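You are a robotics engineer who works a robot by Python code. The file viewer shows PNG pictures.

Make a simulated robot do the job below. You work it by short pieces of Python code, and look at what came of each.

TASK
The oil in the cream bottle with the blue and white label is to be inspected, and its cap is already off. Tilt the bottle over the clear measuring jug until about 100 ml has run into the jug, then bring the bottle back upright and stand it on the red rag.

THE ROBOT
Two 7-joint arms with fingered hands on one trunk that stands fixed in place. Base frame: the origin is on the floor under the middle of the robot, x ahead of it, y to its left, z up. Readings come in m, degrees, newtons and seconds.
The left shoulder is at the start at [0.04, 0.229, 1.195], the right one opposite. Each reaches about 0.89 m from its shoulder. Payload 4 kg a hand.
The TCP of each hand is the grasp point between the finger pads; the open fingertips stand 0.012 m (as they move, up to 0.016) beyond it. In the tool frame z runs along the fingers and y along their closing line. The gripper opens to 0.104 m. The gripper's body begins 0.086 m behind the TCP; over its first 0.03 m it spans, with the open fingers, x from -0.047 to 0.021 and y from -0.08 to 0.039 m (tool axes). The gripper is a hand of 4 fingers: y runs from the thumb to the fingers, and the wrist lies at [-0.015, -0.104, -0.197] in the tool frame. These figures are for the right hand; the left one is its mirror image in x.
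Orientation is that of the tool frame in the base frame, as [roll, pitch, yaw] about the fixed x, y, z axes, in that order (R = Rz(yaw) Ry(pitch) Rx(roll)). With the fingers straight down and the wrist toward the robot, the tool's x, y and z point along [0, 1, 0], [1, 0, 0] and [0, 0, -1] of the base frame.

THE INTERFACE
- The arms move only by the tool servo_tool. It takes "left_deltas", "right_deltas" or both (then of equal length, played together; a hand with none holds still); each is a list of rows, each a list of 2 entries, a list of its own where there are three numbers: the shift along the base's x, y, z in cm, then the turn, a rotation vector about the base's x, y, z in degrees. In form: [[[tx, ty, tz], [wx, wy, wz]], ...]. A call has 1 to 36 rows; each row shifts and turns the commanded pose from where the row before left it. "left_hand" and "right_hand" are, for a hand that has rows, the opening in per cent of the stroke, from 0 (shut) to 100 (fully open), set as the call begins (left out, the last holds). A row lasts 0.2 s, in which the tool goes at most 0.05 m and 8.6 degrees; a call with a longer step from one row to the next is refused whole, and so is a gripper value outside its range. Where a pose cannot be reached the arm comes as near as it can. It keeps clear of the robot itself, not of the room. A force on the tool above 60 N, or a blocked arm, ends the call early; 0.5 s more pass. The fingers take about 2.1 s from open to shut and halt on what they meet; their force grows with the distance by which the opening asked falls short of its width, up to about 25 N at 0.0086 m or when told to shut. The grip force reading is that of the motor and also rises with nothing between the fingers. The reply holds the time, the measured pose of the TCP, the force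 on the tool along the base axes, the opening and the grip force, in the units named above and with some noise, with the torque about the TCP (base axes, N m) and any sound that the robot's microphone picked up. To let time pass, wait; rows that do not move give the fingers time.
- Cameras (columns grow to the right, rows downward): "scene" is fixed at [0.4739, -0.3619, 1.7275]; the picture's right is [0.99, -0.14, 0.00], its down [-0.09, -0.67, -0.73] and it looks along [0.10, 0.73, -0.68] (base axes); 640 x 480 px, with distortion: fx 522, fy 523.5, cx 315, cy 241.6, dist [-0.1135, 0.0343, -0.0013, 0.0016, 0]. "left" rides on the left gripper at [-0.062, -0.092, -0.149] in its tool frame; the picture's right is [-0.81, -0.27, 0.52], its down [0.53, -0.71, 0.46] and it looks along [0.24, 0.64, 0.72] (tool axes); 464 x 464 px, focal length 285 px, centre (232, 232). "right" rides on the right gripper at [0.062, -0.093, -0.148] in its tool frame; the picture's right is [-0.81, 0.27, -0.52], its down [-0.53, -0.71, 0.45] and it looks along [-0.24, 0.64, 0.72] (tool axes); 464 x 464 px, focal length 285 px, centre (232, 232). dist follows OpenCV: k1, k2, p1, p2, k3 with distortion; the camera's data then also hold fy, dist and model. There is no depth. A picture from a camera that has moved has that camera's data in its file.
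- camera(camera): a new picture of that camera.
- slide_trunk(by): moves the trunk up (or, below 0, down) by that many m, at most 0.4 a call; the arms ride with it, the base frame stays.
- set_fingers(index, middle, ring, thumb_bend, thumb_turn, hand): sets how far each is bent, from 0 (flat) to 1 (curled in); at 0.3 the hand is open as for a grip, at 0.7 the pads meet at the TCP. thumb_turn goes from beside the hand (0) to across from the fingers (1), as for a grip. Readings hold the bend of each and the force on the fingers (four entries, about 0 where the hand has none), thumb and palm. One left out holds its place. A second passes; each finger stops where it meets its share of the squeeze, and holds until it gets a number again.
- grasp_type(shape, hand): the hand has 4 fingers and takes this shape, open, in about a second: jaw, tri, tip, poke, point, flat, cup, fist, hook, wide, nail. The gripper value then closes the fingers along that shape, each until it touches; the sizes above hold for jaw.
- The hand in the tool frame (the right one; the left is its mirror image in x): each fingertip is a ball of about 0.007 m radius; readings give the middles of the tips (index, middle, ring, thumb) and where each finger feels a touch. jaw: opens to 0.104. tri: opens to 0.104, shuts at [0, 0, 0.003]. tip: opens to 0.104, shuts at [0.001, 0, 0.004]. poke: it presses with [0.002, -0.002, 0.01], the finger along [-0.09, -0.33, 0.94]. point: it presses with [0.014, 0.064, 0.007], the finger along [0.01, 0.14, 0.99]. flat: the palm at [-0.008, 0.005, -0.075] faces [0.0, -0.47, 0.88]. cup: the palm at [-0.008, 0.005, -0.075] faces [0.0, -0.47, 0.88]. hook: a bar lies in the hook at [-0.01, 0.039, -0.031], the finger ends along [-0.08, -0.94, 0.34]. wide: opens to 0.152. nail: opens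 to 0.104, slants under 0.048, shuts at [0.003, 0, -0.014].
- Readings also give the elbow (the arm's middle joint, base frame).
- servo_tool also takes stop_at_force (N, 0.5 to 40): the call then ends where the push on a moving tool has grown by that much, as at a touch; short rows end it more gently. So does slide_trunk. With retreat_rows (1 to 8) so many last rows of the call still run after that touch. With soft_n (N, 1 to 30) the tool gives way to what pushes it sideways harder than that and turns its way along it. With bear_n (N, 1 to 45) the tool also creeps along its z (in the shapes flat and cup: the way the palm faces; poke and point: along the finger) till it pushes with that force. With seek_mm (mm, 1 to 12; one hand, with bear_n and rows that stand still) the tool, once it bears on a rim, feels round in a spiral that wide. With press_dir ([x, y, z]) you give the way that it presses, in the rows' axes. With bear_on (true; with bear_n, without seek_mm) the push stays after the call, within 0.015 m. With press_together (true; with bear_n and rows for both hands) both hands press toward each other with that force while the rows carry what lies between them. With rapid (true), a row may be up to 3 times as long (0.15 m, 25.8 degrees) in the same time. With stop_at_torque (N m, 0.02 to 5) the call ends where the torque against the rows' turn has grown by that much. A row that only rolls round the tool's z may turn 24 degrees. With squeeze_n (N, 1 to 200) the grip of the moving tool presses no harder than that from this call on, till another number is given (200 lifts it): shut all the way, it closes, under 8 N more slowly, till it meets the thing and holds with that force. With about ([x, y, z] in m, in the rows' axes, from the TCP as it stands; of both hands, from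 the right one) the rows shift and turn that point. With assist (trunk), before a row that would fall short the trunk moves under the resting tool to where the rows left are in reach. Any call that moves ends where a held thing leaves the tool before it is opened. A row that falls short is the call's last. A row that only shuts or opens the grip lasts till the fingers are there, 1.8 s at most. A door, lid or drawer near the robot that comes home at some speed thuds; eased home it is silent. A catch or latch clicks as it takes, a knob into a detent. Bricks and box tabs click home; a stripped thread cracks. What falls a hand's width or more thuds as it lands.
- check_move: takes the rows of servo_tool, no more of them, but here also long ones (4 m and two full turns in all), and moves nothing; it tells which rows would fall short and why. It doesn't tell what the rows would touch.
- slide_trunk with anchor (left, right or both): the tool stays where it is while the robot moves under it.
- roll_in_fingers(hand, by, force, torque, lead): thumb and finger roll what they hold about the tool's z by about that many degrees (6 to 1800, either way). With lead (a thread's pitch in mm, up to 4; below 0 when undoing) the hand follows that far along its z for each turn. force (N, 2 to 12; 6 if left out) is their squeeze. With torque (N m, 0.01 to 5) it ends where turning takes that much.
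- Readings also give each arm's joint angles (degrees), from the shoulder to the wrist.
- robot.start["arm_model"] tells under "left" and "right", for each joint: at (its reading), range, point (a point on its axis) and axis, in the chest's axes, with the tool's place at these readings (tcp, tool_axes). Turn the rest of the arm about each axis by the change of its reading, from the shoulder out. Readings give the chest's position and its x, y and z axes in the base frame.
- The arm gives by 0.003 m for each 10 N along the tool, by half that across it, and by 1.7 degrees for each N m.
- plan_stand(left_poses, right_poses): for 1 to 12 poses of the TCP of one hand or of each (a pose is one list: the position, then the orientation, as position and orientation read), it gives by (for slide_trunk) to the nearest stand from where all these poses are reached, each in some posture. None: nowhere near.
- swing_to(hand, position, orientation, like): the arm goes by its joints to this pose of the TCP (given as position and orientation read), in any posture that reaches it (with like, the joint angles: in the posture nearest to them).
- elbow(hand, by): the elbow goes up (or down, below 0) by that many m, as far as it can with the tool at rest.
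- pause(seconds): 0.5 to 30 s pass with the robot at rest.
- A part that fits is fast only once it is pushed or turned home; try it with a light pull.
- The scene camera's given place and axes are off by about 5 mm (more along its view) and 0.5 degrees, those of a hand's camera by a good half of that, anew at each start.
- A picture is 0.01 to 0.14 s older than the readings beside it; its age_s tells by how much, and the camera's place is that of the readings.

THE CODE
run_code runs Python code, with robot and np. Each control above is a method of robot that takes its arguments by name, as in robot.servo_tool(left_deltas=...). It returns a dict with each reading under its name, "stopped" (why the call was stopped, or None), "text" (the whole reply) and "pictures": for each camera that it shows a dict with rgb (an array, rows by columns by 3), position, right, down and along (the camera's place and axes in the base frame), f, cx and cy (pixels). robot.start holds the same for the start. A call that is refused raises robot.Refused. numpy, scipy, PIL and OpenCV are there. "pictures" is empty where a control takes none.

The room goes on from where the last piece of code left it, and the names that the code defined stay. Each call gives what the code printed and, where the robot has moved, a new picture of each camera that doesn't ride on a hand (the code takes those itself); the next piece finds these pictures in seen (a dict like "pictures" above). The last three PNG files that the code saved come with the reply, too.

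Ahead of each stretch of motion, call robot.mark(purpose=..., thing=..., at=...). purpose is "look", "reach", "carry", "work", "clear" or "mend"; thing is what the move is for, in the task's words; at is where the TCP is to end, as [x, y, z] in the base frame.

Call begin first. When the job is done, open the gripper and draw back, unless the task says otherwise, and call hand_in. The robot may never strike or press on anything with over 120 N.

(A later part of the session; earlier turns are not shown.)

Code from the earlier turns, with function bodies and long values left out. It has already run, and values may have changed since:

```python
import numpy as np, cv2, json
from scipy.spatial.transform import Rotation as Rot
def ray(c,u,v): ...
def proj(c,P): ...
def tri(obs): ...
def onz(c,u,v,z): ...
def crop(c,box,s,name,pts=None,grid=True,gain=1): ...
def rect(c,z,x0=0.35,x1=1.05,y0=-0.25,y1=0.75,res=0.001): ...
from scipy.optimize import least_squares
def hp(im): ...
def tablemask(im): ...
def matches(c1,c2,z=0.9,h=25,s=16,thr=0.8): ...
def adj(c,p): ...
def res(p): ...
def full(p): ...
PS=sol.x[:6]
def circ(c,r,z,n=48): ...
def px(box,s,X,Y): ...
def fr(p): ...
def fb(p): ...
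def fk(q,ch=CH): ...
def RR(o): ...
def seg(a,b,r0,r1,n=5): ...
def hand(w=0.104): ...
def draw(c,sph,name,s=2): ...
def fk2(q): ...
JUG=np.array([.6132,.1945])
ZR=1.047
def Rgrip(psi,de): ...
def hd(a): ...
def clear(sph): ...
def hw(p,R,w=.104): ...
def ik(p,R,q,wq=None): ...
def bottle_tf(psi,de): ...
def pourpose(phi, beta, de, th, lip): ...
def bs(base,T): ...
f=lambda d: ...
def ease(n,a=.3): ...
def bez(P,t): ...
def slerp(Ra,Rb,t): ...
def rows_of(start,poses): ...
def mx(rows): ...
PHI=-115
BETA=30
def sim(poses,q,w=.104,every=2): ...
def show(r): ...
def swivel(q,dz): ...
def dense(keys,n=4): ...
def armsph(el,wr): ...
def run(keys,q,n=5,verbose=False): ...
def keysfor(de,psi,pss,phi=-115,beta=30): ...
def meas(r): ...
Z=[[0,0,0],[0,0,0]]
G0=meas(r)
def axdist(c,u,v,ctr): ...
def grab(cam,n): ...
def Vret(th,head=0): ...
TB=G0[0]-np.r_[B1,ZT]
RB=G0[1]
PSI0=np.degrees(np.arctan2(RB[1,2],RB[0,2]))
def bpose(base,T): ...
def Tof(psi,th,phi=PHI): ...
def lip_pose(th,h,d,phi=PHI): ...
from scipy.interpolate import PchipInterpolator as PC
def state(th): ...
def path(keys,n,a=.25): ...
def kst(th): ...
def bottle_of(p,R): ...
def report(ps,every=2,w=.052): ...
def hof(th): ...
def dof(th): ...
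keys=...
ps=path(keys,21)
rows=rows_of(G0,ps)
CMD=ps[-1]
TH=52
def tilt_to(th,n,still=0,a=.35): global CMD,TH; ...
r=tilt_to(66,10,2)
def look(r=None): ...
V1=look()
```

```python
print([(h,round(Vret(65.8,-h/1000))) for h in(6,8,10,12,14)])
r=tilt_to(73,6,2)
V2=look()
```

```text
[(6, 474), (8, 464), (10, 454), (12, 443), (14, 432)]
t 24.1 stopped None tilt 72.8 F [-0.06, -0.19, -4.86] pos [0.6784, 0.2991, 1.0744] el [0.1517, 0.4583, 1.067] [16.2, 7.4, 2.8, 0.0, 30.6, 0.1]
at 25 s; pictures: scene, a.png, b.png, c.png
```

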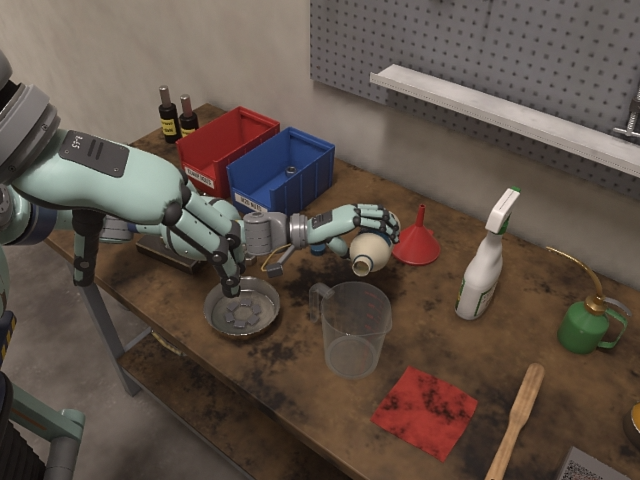

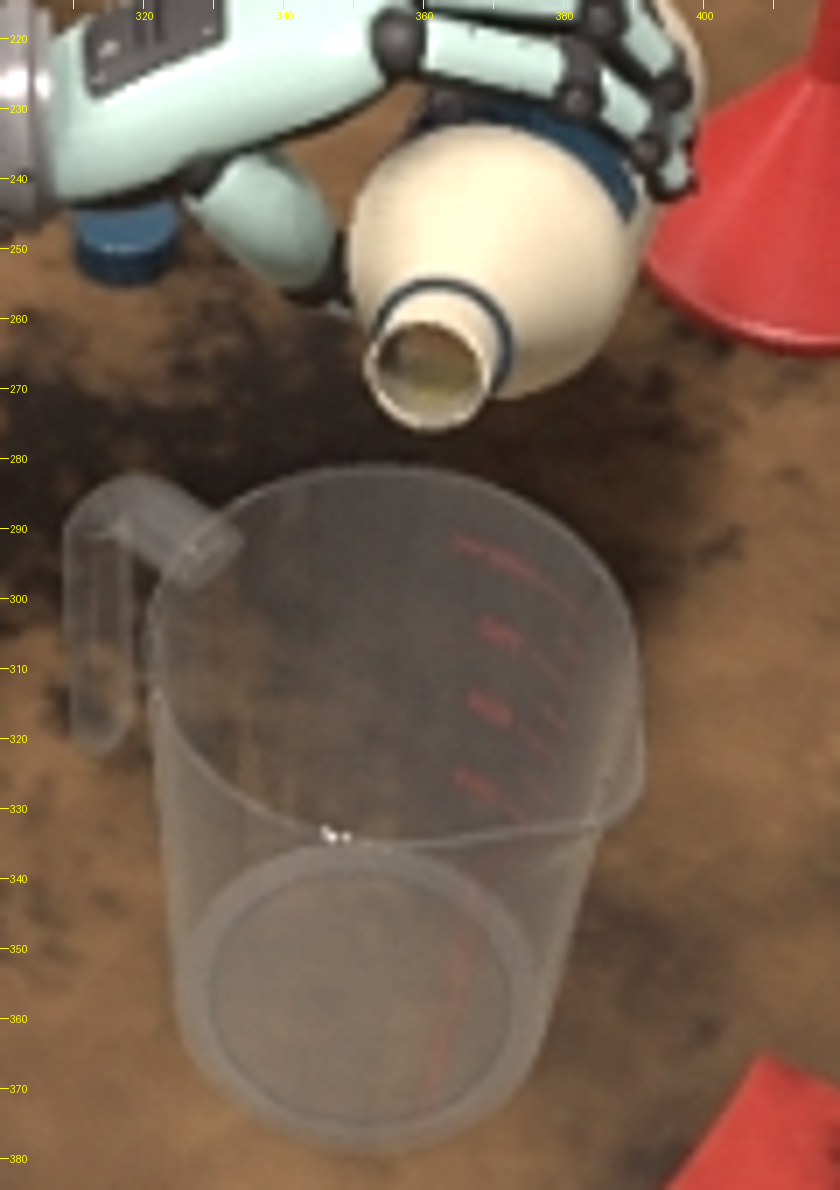

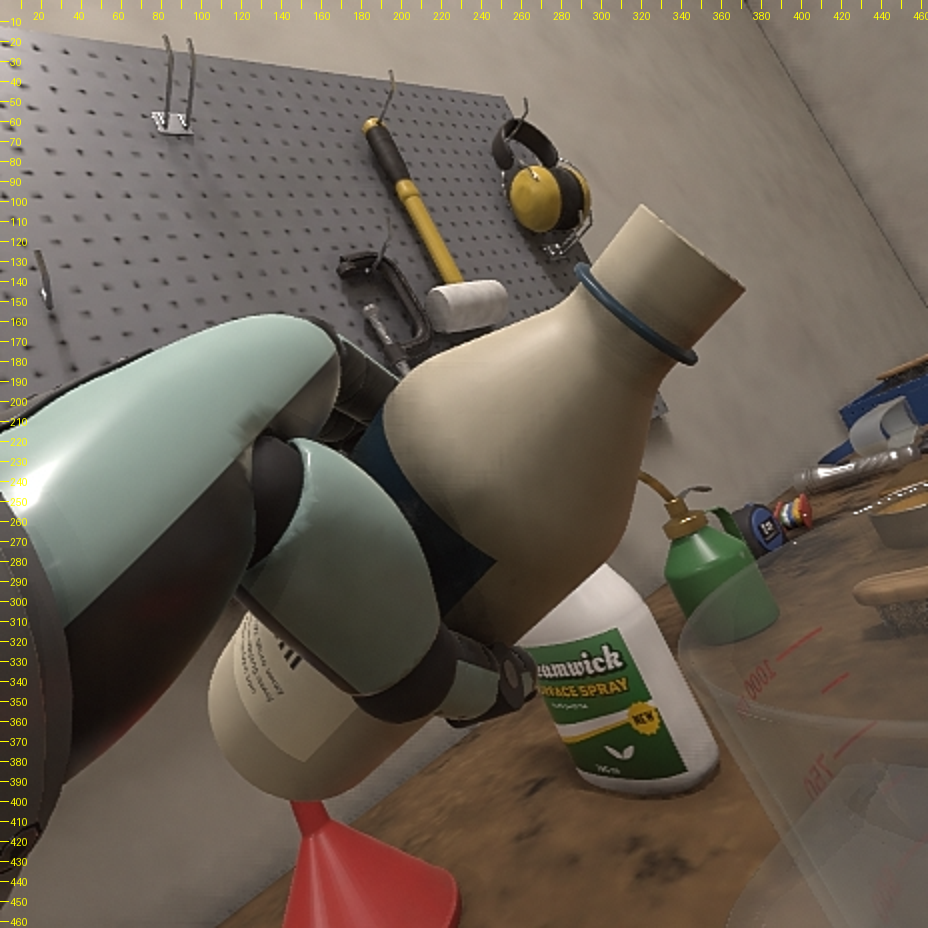

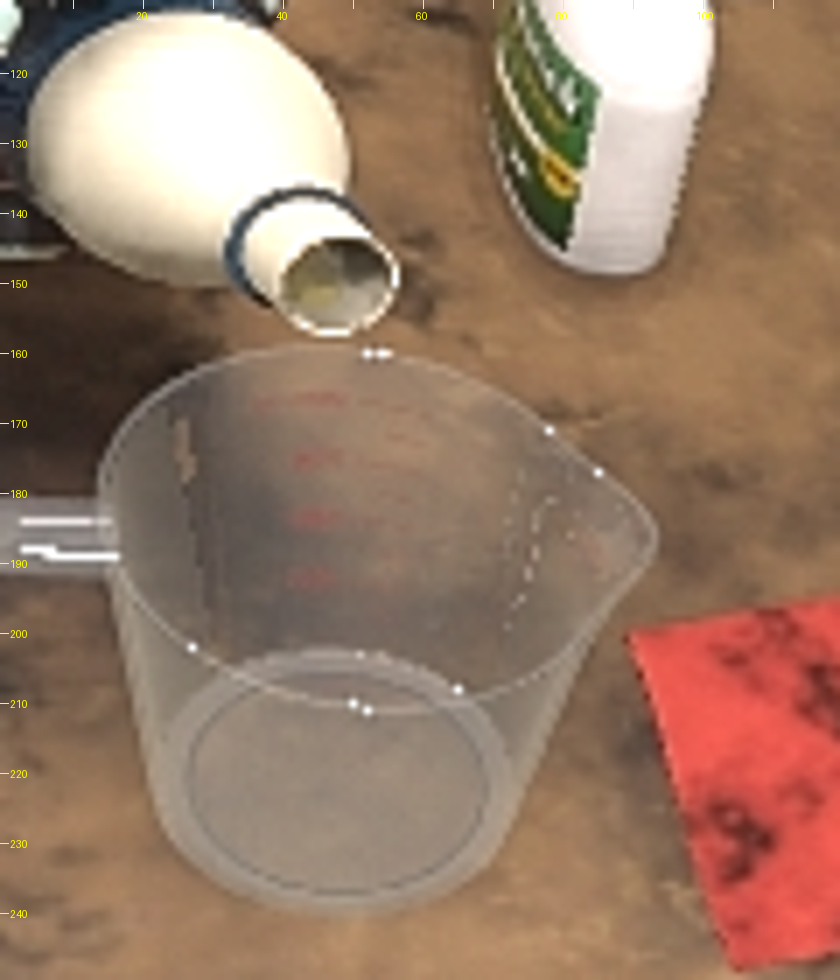

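```python
SE=adj(grab('scene',5),PS);RE=grab('right',5)
print([(h,round(Vret(72.8,-h/1000))) for h in(2,3,4,5)])
r=tilt_to(78.5,6,6)
V3=look()
print(r['text'][-300:])
```

```text
[(2, 442), (3, 435), (4, 427), (5, 420)]
t 27.2 stopped None tilt 78.2 F [-0.2, -0.16, -4.66] pos [0.6799, 0.3017, 1.0796] el [0.1517, 0.4583, 1.067] [16.2, 7.4, 2.8, 0.0, 30.6, 0.1]
 111.2, -77.2, 103.9, -95.8]
right_elbow: [0.2596, -0.371, 1.5241]
left joints allow a turn about the tool's z of: [290.0, -300.0]
trunk travel left (down, up): [-0.5, 0.007]
chest position: [0.0177, -0.0001, 1.2944]
chest axes: [[0.9999, 0.0, -0.0141], [0.0, 1.0, -0.0003], [0.0141, 0.0003, 0.9999]]
at 29 s; pictures: scene, a.png, b.png, c.png
```

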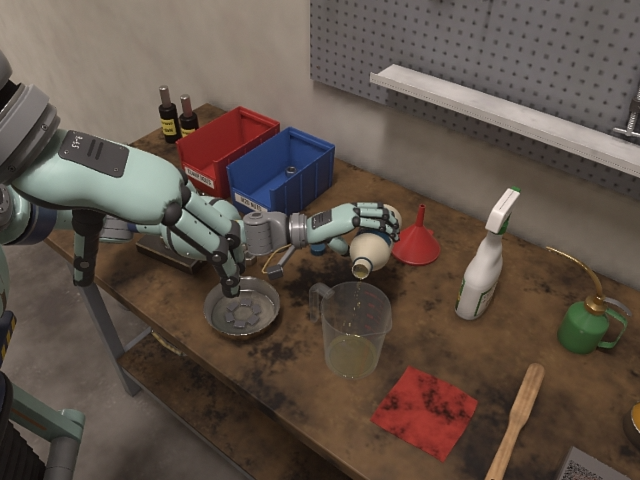

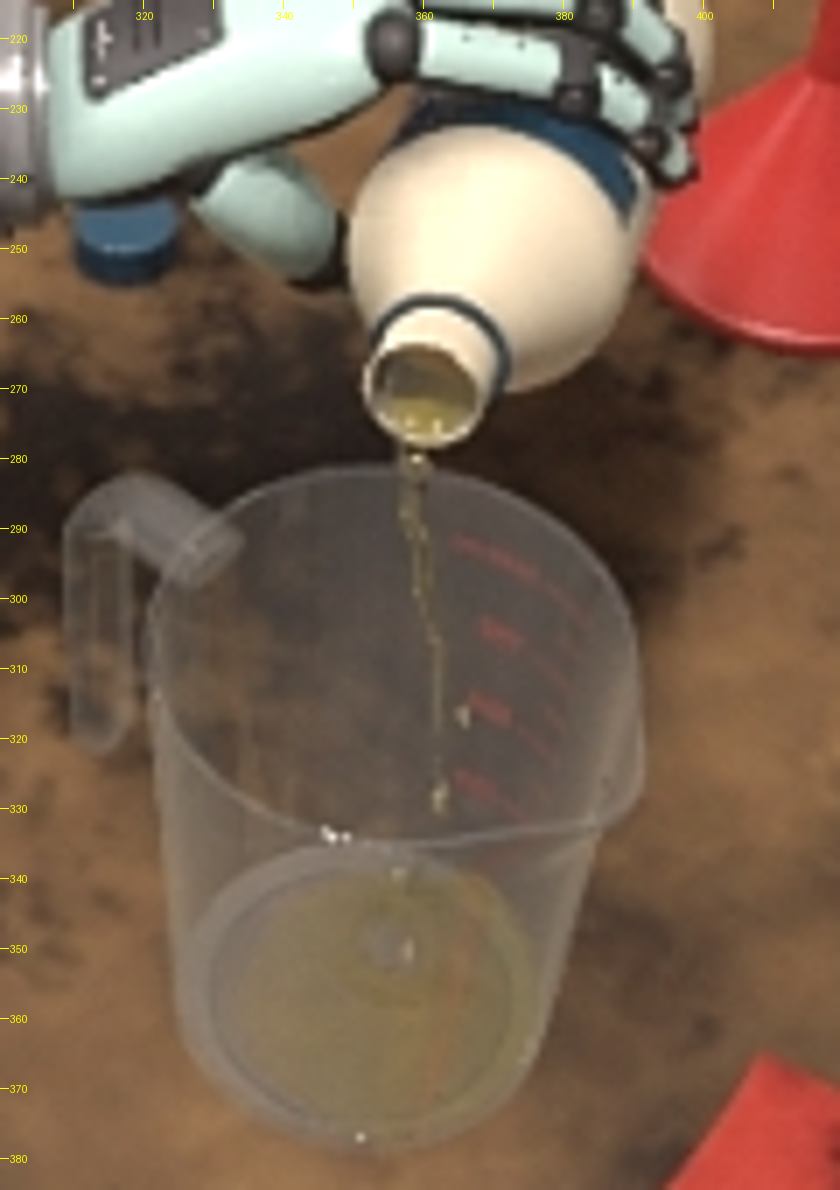

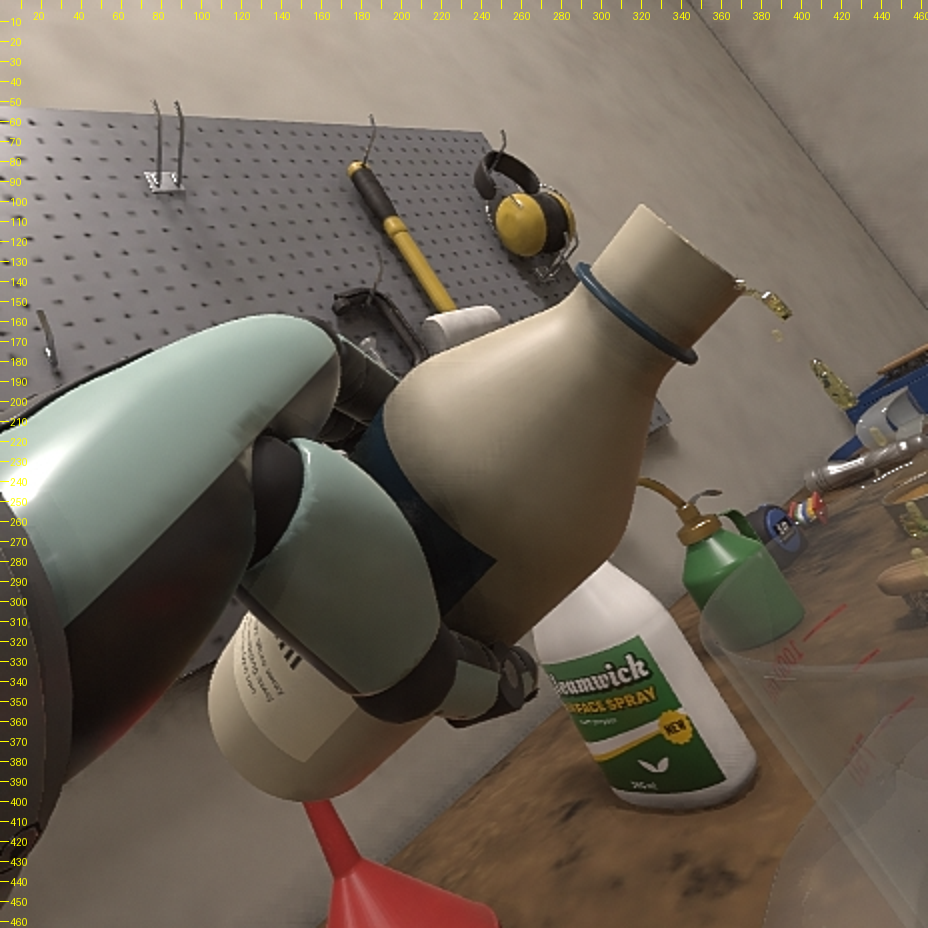

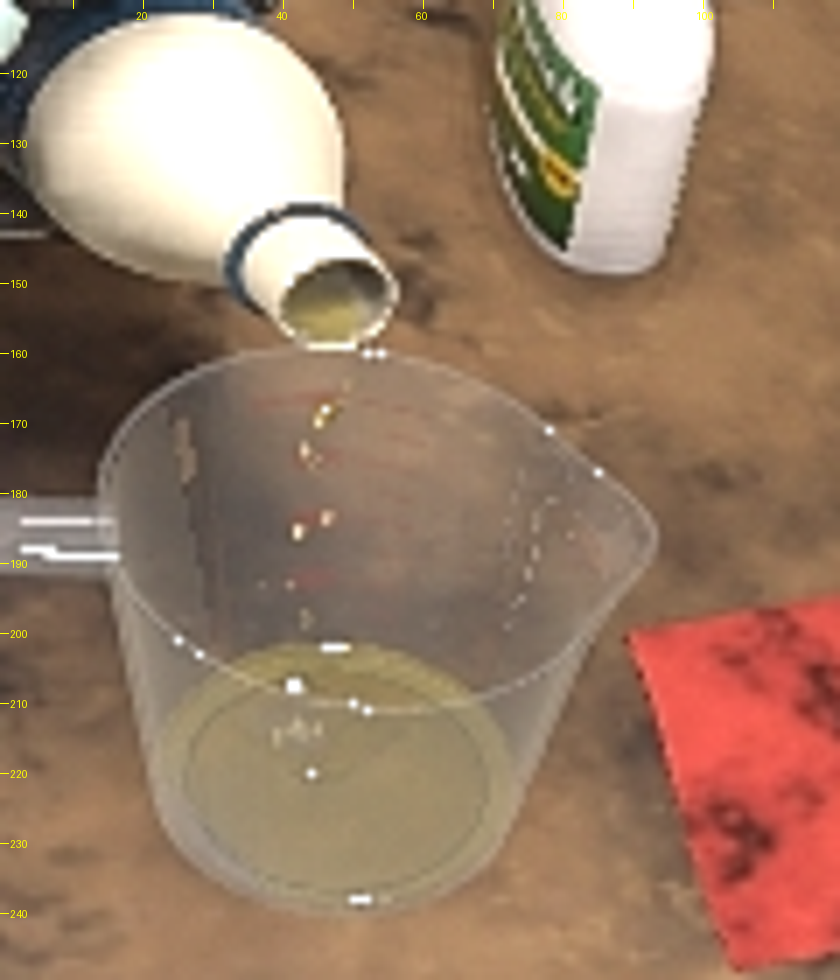

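```python
def yel(a):
    a=a.astype(float);return np.log((a[...,0]+a[...,1])/2+4)-np.log(a[...,2]+4)
def diffpic(c,ref,box,s,name,pts=None):
    a=c.get('avg',c['rgb']);d=yel(a)-yel(ref['avg'])
    cc=dict(ref);cc['rgb']=np.repeat(np.clip(40+d*600,0,255)[...,None],3,2).astype('uint8');crop(cc,box,s,name,pts)
    return d
S4=adj(grab('scene',2),PS);R4=grab('right',2)
rr=robot.pause(seconds=1.0);print(rr['clock'],rr.get('left_mean force'))
P=np.vstack([circ(JUG,.0475,.904),circ(JUG,.0485,.917)])
d1=diffpic(S4,SE,(315,315,390,385),12,'a.png',P);d2=diffpic(R4,RE,(15,188,85,245),12,'b.png',P)
crop(S4,(300,215,420,385),7,'c.png',gain=1.4)
```

```text
34.2 [-0.1, 0.25, -4.39]
at 34 s; pictures: scene, a.png, b.png, c.png
```

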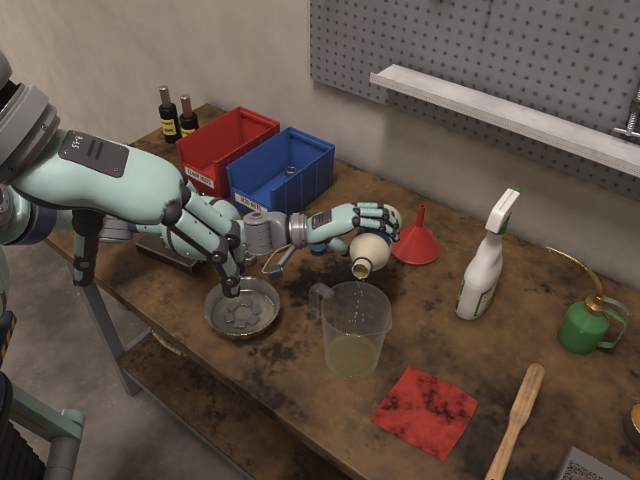

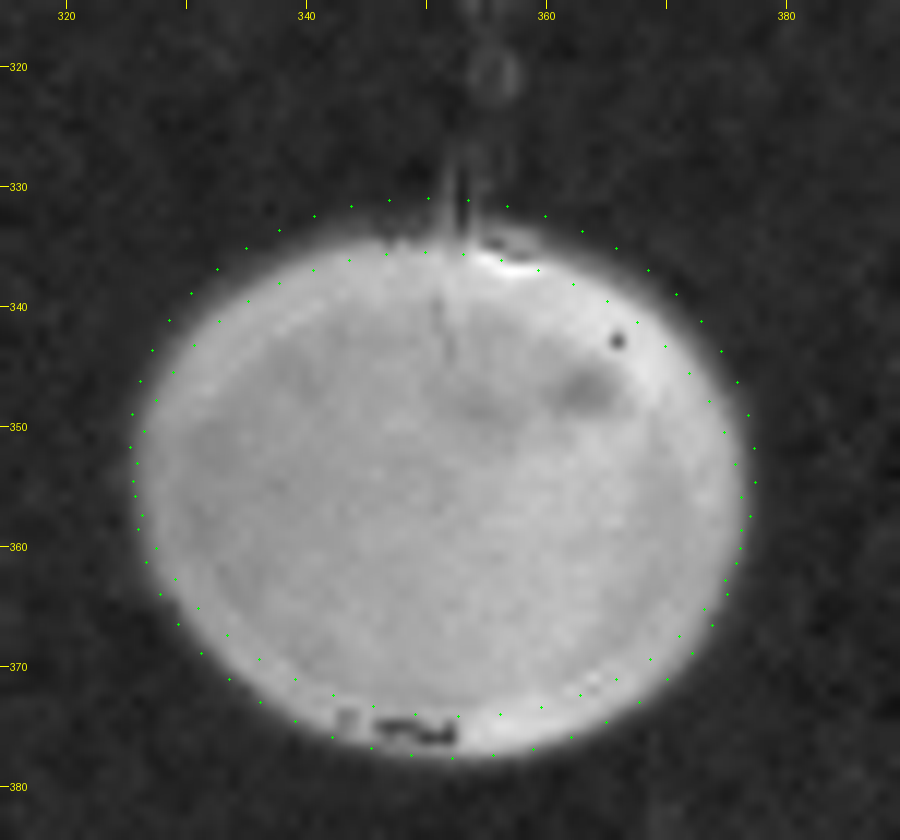

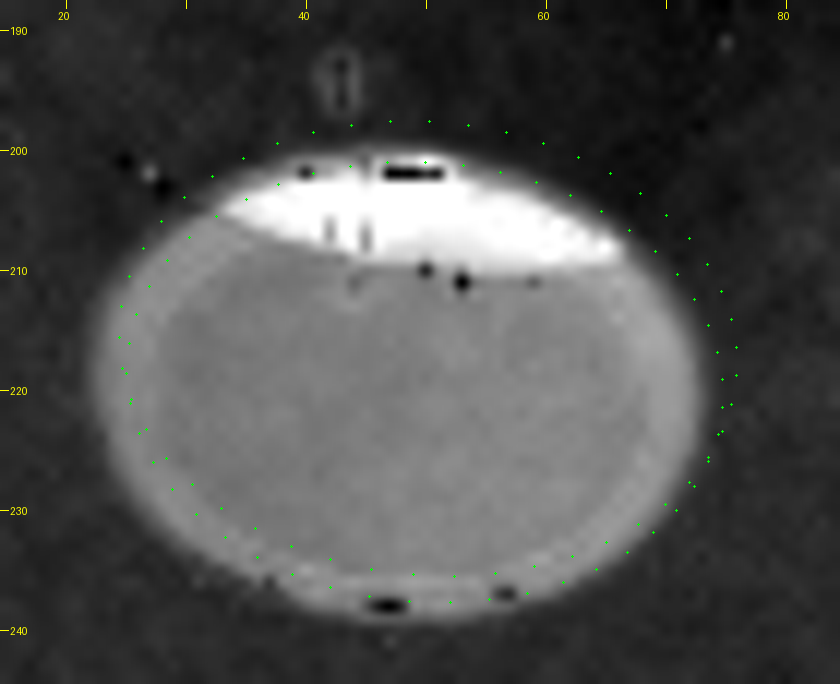

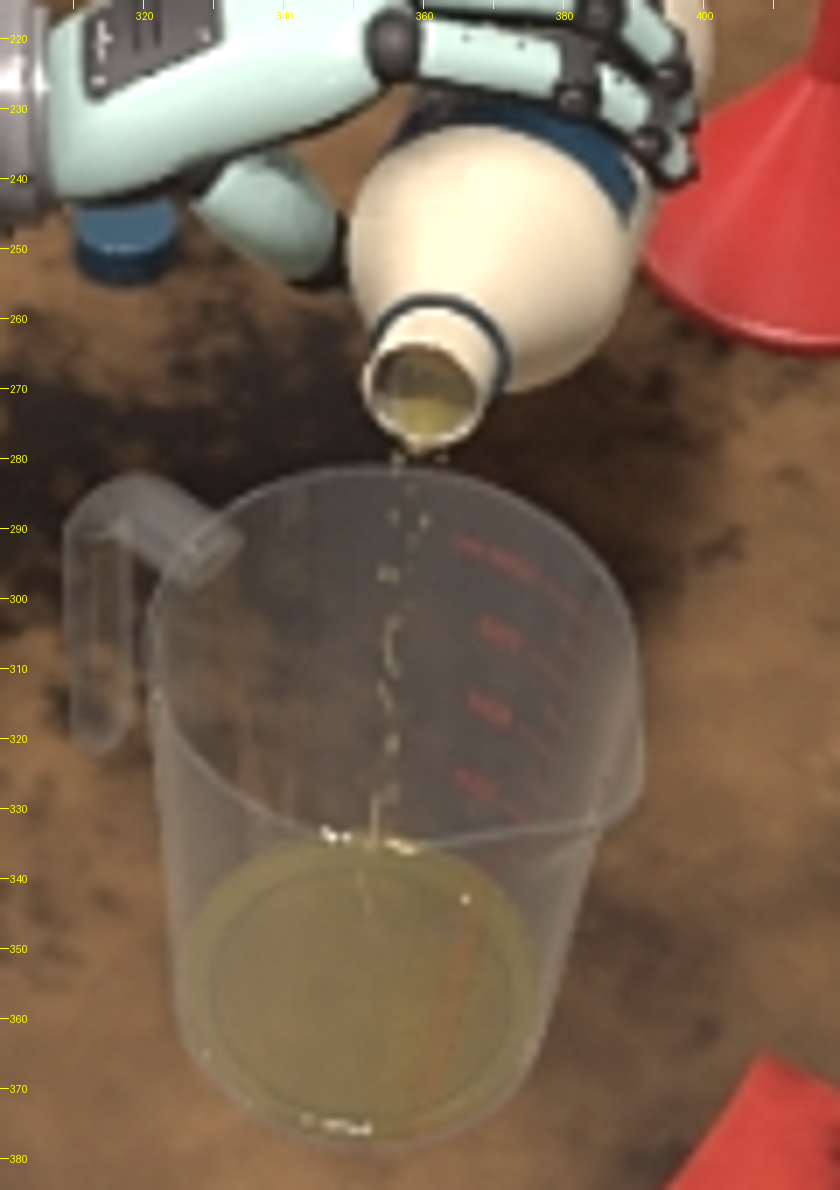

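```python
from scipy.ndimage import map_coordinates
from scipy.spatial import ConvexHull
ZF=.904;KS=.068
def edges(c,ref,n=90):
    a=c.get('avg',c['rgb']).astype(float);b=ref['avg']
    # linear yellow signal
    d=(a[...,0]+a[...,1])/2-a[...,2]*1.0;d0=(b[...,0]+b[...,1])/2-b[...,2]*1.0;d=d-d0
    ctr=proj(ref,[*JUG,.908])[0];out=[]
    for an in np.linspace(0,2*np.pi,n,endpoint=False):
        t=np.arange(12,36,.1);u=ctr[0]+t*np.cos(an);v=ctr[1]+t*np.sin(an)
        pr=map_coordinates(d,[v,u],order=1)
        g=np.convolve(pr,np.r_[np.ones(12),-np.ones(12)]/12,'same');g[:12]=0;g[-12:]=0
        idx=np.where(pr>9)[0]
        if len(idx)==0: continue
        k=idx[0]
        while k<len(pr)-1 and (pr[k:k+25]>9).any(): k+=1
        if k<35 or k>len(pr)-25: continue
        hi=np.median(pr[k-32:k-18]);lo=np.median(pr[k+12:k+25]);m=(hi+lo)/2
        j=k+10
        while j>0 and pr[j]<m: j-=1
        tt=t[j]+.1*(pr[j]-m)/(pr[j]-pr[j+1]+1e-9)
        out.append((ctr[0]+tt*np.cos(an),ctr[1]+tt*np.sin(an)))
    return np.array(out)
def sil_res(ref,E,cx,cy,r0,h):
    uv=proj(ref,np.vstack([circ([cx,cy],r0,ZF,120),circ([cx,cy],r0+KS*h,ZF+h,120)]))
    eq=ConvexHull(uv).equations
    return (E@eq[:,:2].T+eq[:,2]).max(1)
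def vol(r0,h): r1=r0+KS*h;return np.pi*h*(r0*r0+r0*r1+r1*r1)/3*1e6
def level(c,ref,fix=None):
    E=edges(c,ref)
    s=least_squares(lambda p:sil_res(ref,E,*(p/1000)),np.array([*JUG*1000,47,8.]),loss='soft_l1',f_scale=.2,diff_step=1e-4)
    o='free: c %.1f %.1f r0 %.2f h %.2f -> %.0f ml (res %.2f)'%(*s.x,vol(s.x[2]/1000,s.x[3]/1000),np.median(abs(s.fun)))
    if fix is not None:
        s2=least_squares(lambda p:sil_res(ref,E,*(np.array(fix[:3])/1000),p[0]/1000),[8.],loss='soft_l1',f_scale=.2,diff_step=1e-4)
        o+=' | fixed h %.2f -> %.0f ml'%(s2.x[0],vol(fix[2]/1000,s2.x[0]/1000))
    print(o);return s.x
S5=adj(grab('scene',3),PS);R5=grab('right',3)
for c,ref in((V3[2],RE),(S4,SE),(R4,RE),(S5,SE),(R5,RE)): level(c,ref)
crop(S5,(300,215,420,385),7,'c.png',gain=1.4)
crop(V2[1],(330,260,464,464),6,'a.png',gain=1.5)
crop(V1[1],(330,260,464,464),6,'b.png',gain=1.5)
```

```text
free: c 608.4 195.9 r0 46.69 h 3.29 -> 23 ml (res 0.28)
free: c 613.3 194.4 r0 46.94 h 6.54 -> 46 ml (res 0.13)
free: c 607.8 196.2 r0 47.18 h 4.74 -> 33 ml (res 0.10)
free: c 613.3 194.5 r0 47.11 h 6.91 -> 49 ml (res 0.10)
free: c 608.0 196.3 r0 47.38 h 5.25 -> 37 ml (res 0.10)
at 39 s; pictures: c.png, a.png, b.png
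```

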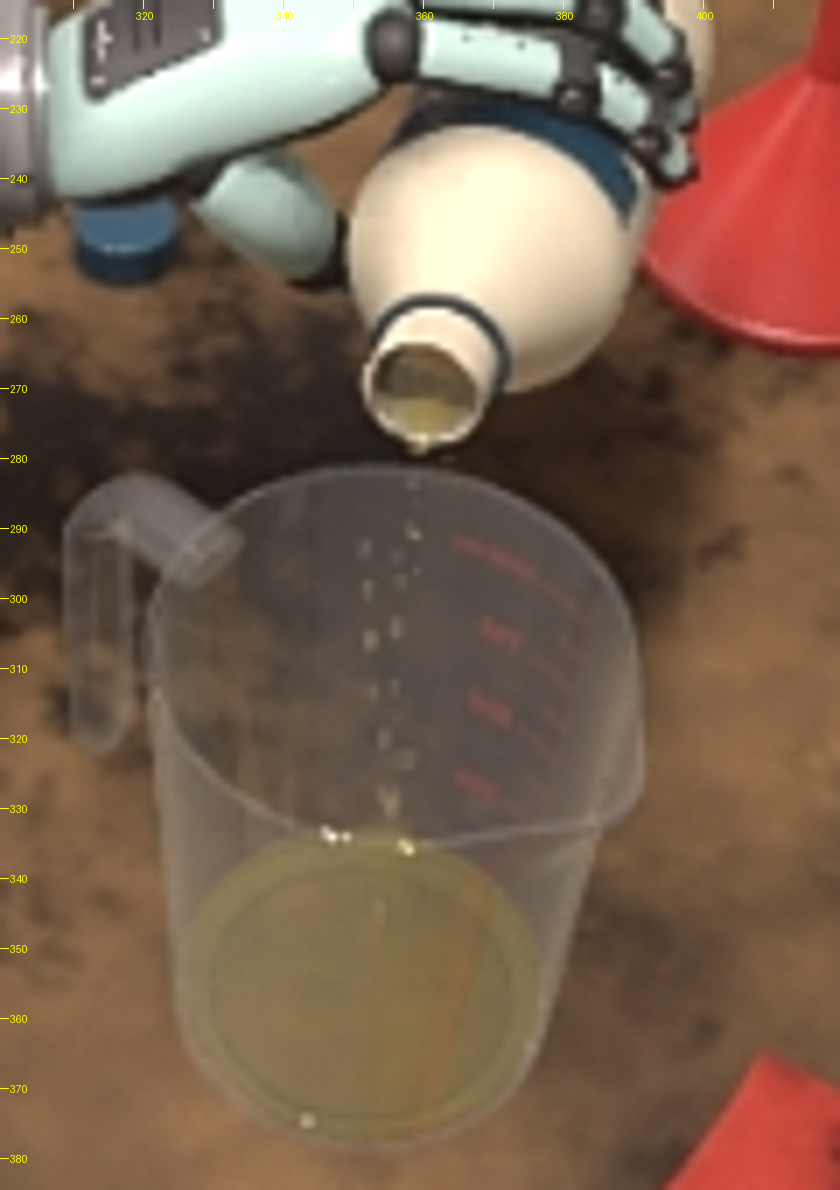

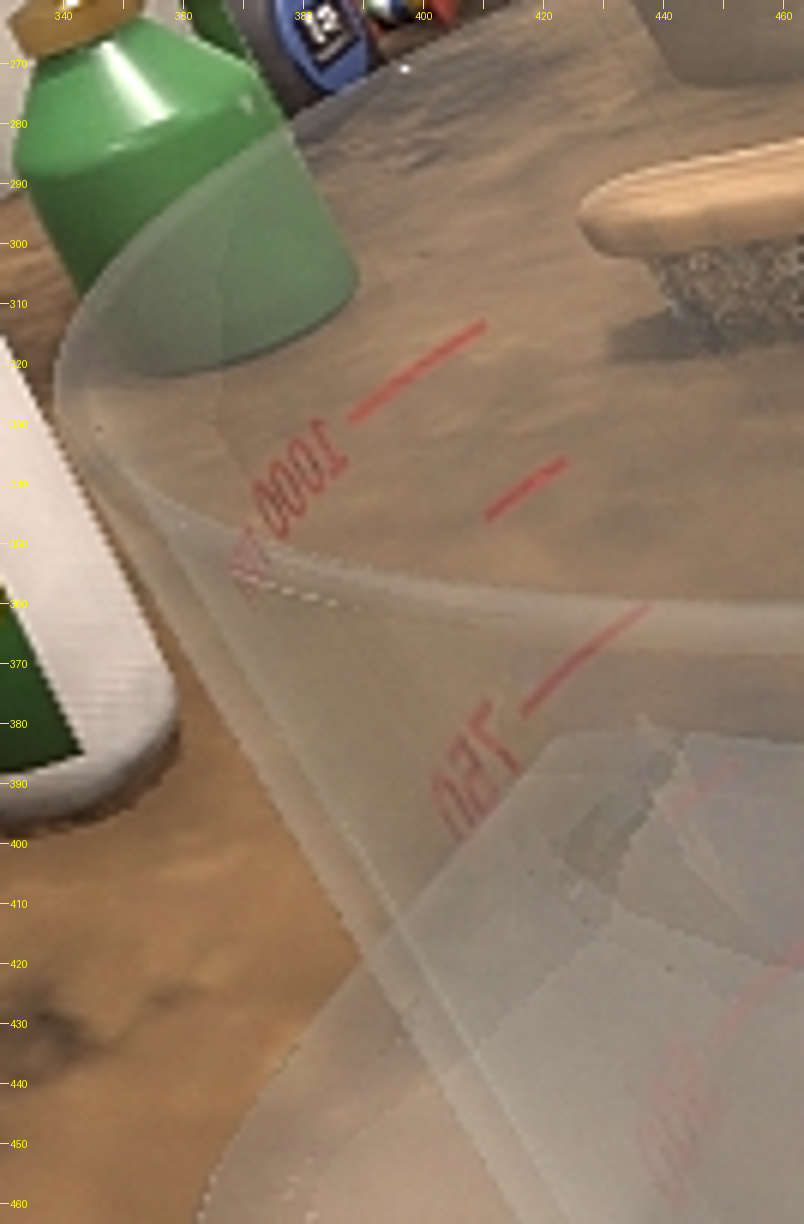

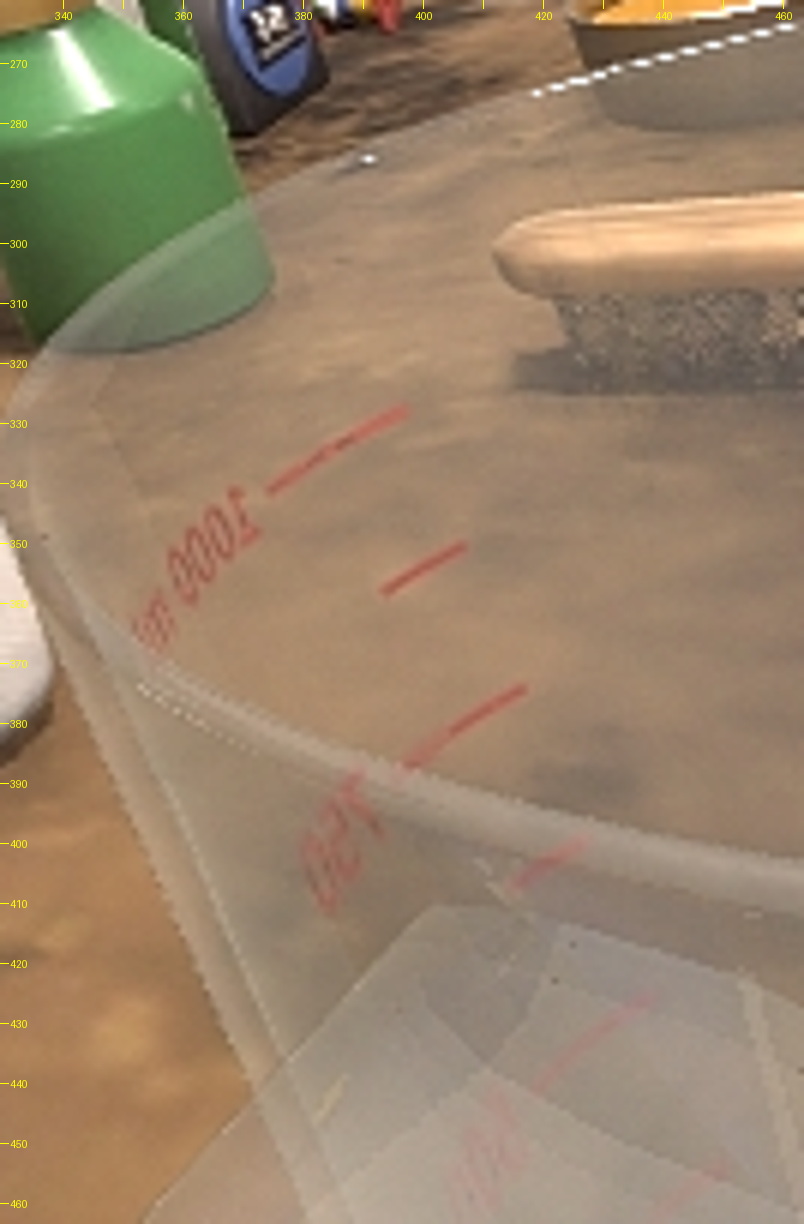

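```python
r=tilt_to(81.2,4,18)
def poll():
    s=adj(grab('scene',2),PS);d=grab('right',2);level(s,SE,[613.3,194.5,47.2]);level(d,RE,[608,196.3,47.2]);return s,d
S6,R6=poll()
crop(S6,(300,215,420,385),7,'c.png',gain=1.4)
P=np.vstack([circ(JUG,.0472,.904),circ(JUG,.0482,.918)])
diffpic(S6,SE,(315,315,390,385),12,'a.png',P);diffpic(R6,RE,(15,188,85,245),12,'b.png',P+[-.0053,.0018,0]);
```

```text
t 47.0 stopped None tilt 80.9 F [0.03, -0.03, -4.39] pos [0.6791, 0.3008, 1.0815] el [0.1539, 0.4598, 1.0634] [16.4, 7.6, 2.8, 0.0, 30.4, 0.0]
free: c 613.4 194.2 r0 46.77 h 11.59 -> 81 ml (res 0.14) | fixed h 10.68 -> 76 ml
free: c 608.0 196.4 r0 47.33 h 9.35 -> 67 ml (res 0.12) | fixed h 9.66 -> 69 ml
at 48 s; pictures: scene, c.png, a.png, b.png
```

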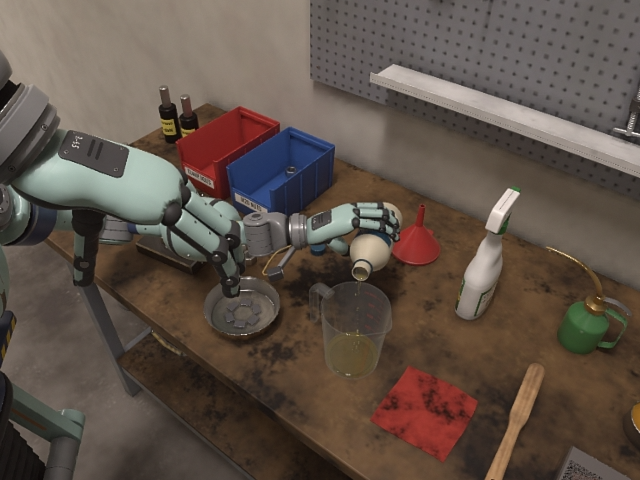

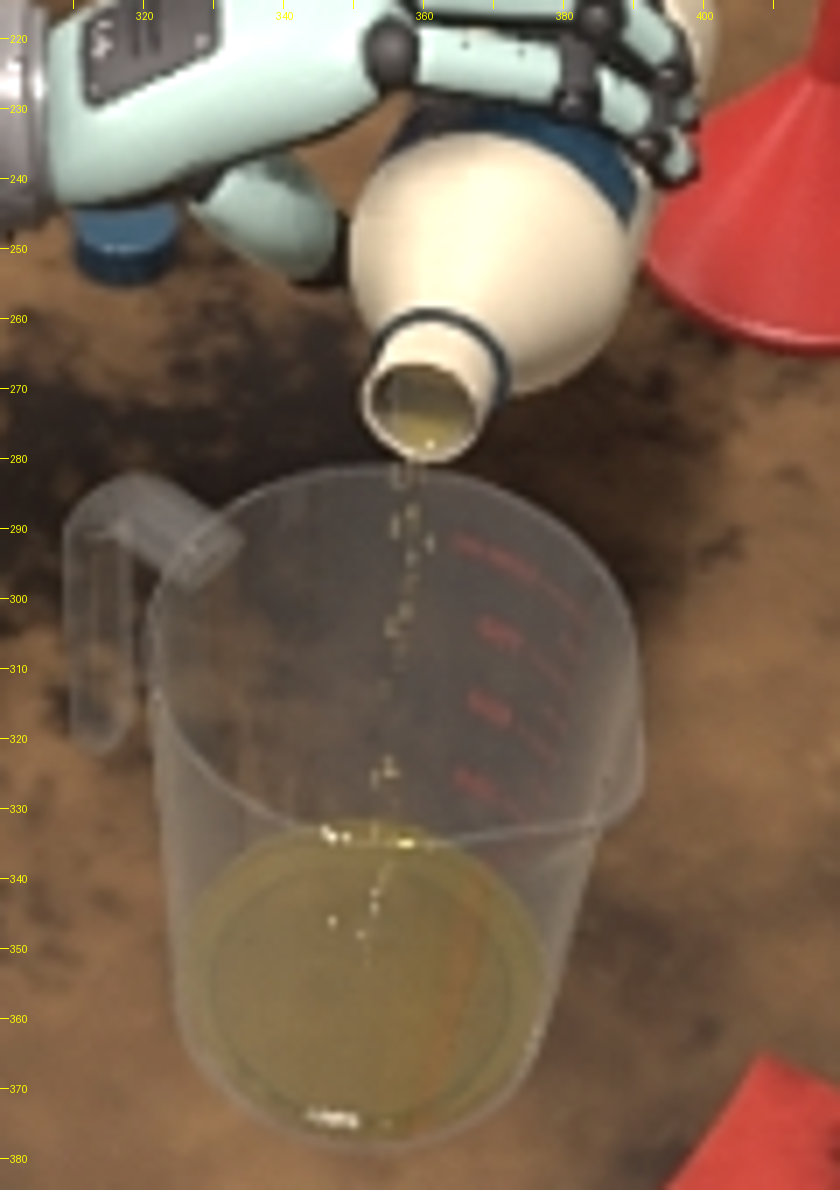

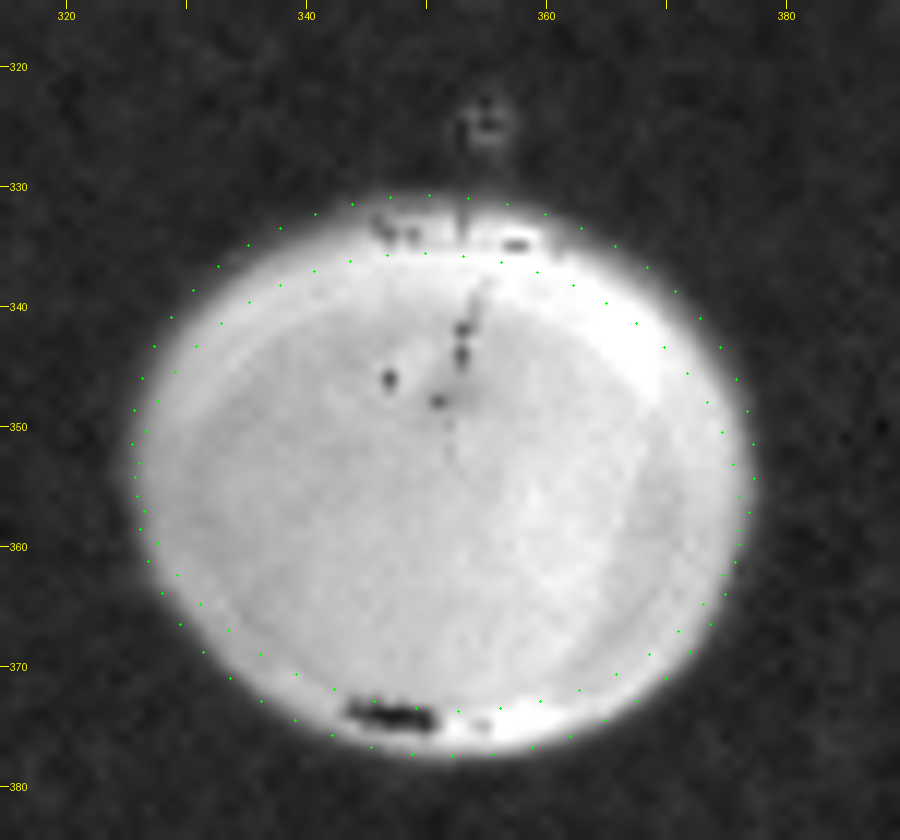

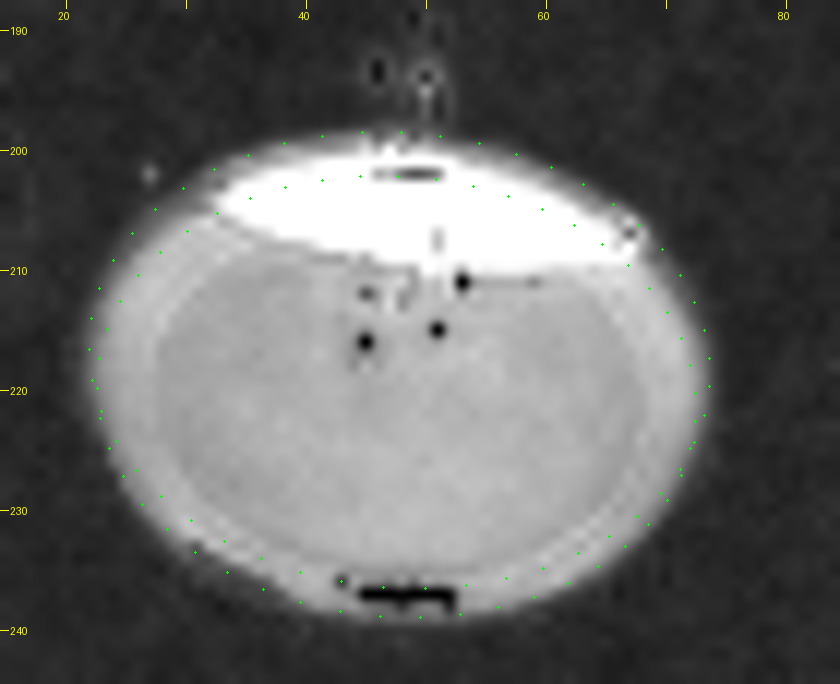

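```python
rr=robot.pause(seconds=2.5);print(rr['clock'],rr.get('left_mean force'))
S7,R7=poll()
def ysig(a): a=a.astype(float);return (a[...,0]+a[...,1])/2-a[...,2]
import matplotlib;matplotlib.use('Agg');import matplotlib.pyplot as plt
fig,ax=plt.subplots(2,2,figsize=(12,9))
for c,n in((S4,'4'),(S5,'5'),(S6,'6'),(S7,'7')):
    d=ysig(c['avg'])-ysig(SE['avg']);ax[0,0].plot(range(324,384),d[324:384,341:344].mean(1),'.-',label=n);ax[0,1].plot(range(324,384),d[324:384,360:363].mean(1),'.-')
for c,n in((R4,'4'),(R5,'5'),(R6,'6'),(R7,'7')):
    d=ysig(c['avg'])-ysig(RE['avg']);ax[1,0].plot(range(192,244),d[192:244,53:56].mean(1),'.-');ax[1,1].plot(range(192,244),d[192:244,40:43].mean(1),'.-')
for a in ax.ravel(): a.grid()
ax[0,0].legend();plt.tight_layout();plt.savefig('a.png',dpi=90)
crop(S7,(315,315,390,385),12,'b.png',gain=1.6);crop(R7,(15,188,85,245),12,'c.png',gain=1.4)
```

```text
54.0 [-0.04, -0.07, -3.98]
free: c 613.7 194.8 r0 46.94 h 12.55 -> 88 ml (res 0.13) | fixed h 12.70 -> 90 ml
free: c 608.2 196.5 r0 47.29 h 10.60 -> 76 ml (res 0.15) | fixed h 11.09 -> 79 ml
Traceback (most recent call last):
  File "code27", line 5, in <module>
    import matplotlib;matplotlib.use('Agg');import matplotlib.pyplot as plt
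    ^^^^^^^^^^^^^^^^^
ModuleNotFoundError: No module named 'matplotlib'
at 55 s; pictures: scene
```

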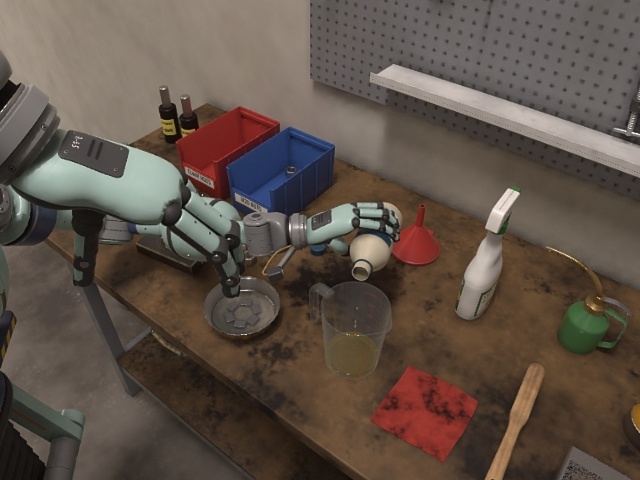

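```python
def rays(ref,box,ss=3):
    us=np.arange(box[0]*ss,box[2]*ss)/ss-.5+.5/ss;vs=np.arange(box[1]*ss,box[3]*ss)/ss-.5+.5/ss
    U,V=np.meshgrid(us,vs);f=ref['f'];fy=ref.get('fy',f)
    if 'dist' in ref:
        K=np.array([[f,0,ref['cx']],[0,fy,ref['cy']],[0,0,1]]);xy=cv2.undistortPoints(np.c_[U.ravel(),V.ravel()][:,None,:],K,np.array(ref['dist']))[:,0]
        x,y=xy[:,0].reshape(U.shape),xy[:,1].reshape(U.shape)
    else: x,y=(U-ref['cx'])/f,(V-ref['cy'])/fy
    D=x[...,None]*ref['right']+y[...,None]*ref['down']+ref['along'];return D/-D[...,2:3]
def shade(c,ref,box,c0,ss=3,ret=False):
    D=rays(ref,box,ss);o=ref['position'];obs=(ysig(c['avg'])-ysig(ref['avg']))[box[1]:box[3],box[0]:box[2]]
    lum=c['avg'][box[1]:box[3],box[0]:box[2]].mean(2);ok=lum<cv2.medianBlur(lum.astype('uint8'),5)+14
    ok=cv2.erode(ok.astype('uint8'),np.ones((3,3)))>0
    def rad(z,cx,cy): return np.hypot(o[0]+D[...,0]*(o[2]-z)-cx,o[1]+D[...,1]*(o[2]-z)-cy)
    sg=lambda x:1/(1+np.exp(np.clip(-x/.0002,-30,30)))
    def model(p):
        cx,cy,r0,h=p[:4]/1000;zs=(np.arange(12)+.5)/12*h
        ins=np.array([sg(r0+KS*z-rad(ZF+z,cx,cy)) for z in zs]);Lp=ins.mean(0)*h*100
        top=sg(r0+KS*h-rad(ZF+h,cx,cy));bot=sg(r0-rad(ZF,cx,cy));anyin=np.maximum(np.maximum(top,bot),ins.max(0))
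        op=sg(.057-rad(ZR,cx,cy));ring=sg(rad(.902,cx,cy)-.0413)
        F=[top,(anyin-top),Lp,Lp*ring,top*op,Lp*op,np.ones_like(top),top*D[...,0],top*D[...,1],Lp*Lp]
        A=np.array([cv2.resize(cv2.GaussianBlur(x,(0,0),abs(p[4])*ss),obs.shape[::-1],interpolation=cv2.INTER_AREA) for x in F])
        w=np.linalg.lstsq(A[:,ok].T,obs[ok],rcond=None)[0];return np.tensordot(w,A,1),w
    s=least_squares(lambda p:(model(p)[0]-obs)[ok],np.array([*c0,47.2,11,.6]),diff_step=None,x_scale=[1,1,1,1,.2],max_nfev=15)
    print('shade',np.round(s.x,2),'-> %.0f ml'%vol(s.x[2]/1000,s.x[3]/1000),'rms %.2f'%s.fun.std(),np.round(model(s.x)[1][:6],1))
BS,BR=(318,322,384,384),(16,192,80,244)
S8,R8=poll()
for c in(S5,S7,S8): shade(c,SE,BS,[613.3,194.5])
for c in(R5,R7,R8): shade(c,RE,BR,[608,196.3])
for c in(S5,S8): d=ysig(c['avg'])-ysig(SE['avg']);print(np.round(d[326:344,341:344].mean(1)).astype(int),np.round(d[368:382,355:358].mean(1)).astype(int))
for c in(R5,R8): d=ysig(c['avg'])-ysig(RE['avg']);print(np.round(d[194:210,53:56].mean(1)).astype(int),np.round(d[231:243,53:56].mean(1)).astype(int))
crop(S8,(315,315,390,385),12,'b.png',gain=1.6);crop(R8,(15,188,85,245),12,'c.png',gain=1.4);crop(S8,(300,215,420,385),7,'a.png',gain=1.4)
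```

```text
free: c 613.7 194.6 r0 46.72 h 13.63 -> 95 ml (res 0.16) | fixed h 13.26 -> 95 ml
free: c 608.7 196.7 r0 47.60 h 10.12 -> 73 ml (res 0.14) | fixed h 11.86 -> 84 ml
shade [613.06 193.45  46.25  10.05   1.34] -> 69 ml rms 0.71 [  -4.1    4.9   61.3    2.1   41.7 -220.2]
shade [613.41 193.43  46.22  14.92   1.44] -> 102 ml rms 1.01 [  2.2  10.   24.4   1.7  27.3 -47.2]
shade [613.5  193.48  46.18  15.84   1.38] -> 109 ml rms 1.05 [  2.6  12.1  16.6   1.9  14.8 -16.3]
shade [606.79 195.79  46.38   8.56   1.16] -> 59 ml rms 0.95 [ -3.8  -7.2 130.4   5.6  12.8   5. ]
shade [606.86 195.83  46.94  12.58   1.08] -> 89 ml rms 1.11 [18.7 14.6  2.2  4.7 22.5 -1.2]
shade [606.69 195.67  46.87  13.27   1.1 ] -> 93 ml rms 1.36 [23.1 19.4 -8.   4.6 25.7 -3.2]
[ 0  0 -1 -1  0  0  1  3  8 13 16 18 18 18 17 16 15 14] [16 16 16 16 15 16 17 19 17 12  5  1  1  0]
[ 0  0  0  0  1  4  9 14 17 19 21 22 21 20 19 18 17 16] [18 17 17 17 18 20 21 22 18 11  5  1  0 -1]
[ 1  0  0  1  0  0  2 10 23 34 38 39 37 34 32 29] [18 18 18 18 18 19 19 16  9  4  2  2]
[ 1  0  0  1  2  8 23 38 46 47 48 47 43 41 40 38] [21 21 22 21 20 20 19 14  8  4  4  4]
at 59 s; pictures: b.png, c.png, a.png
```

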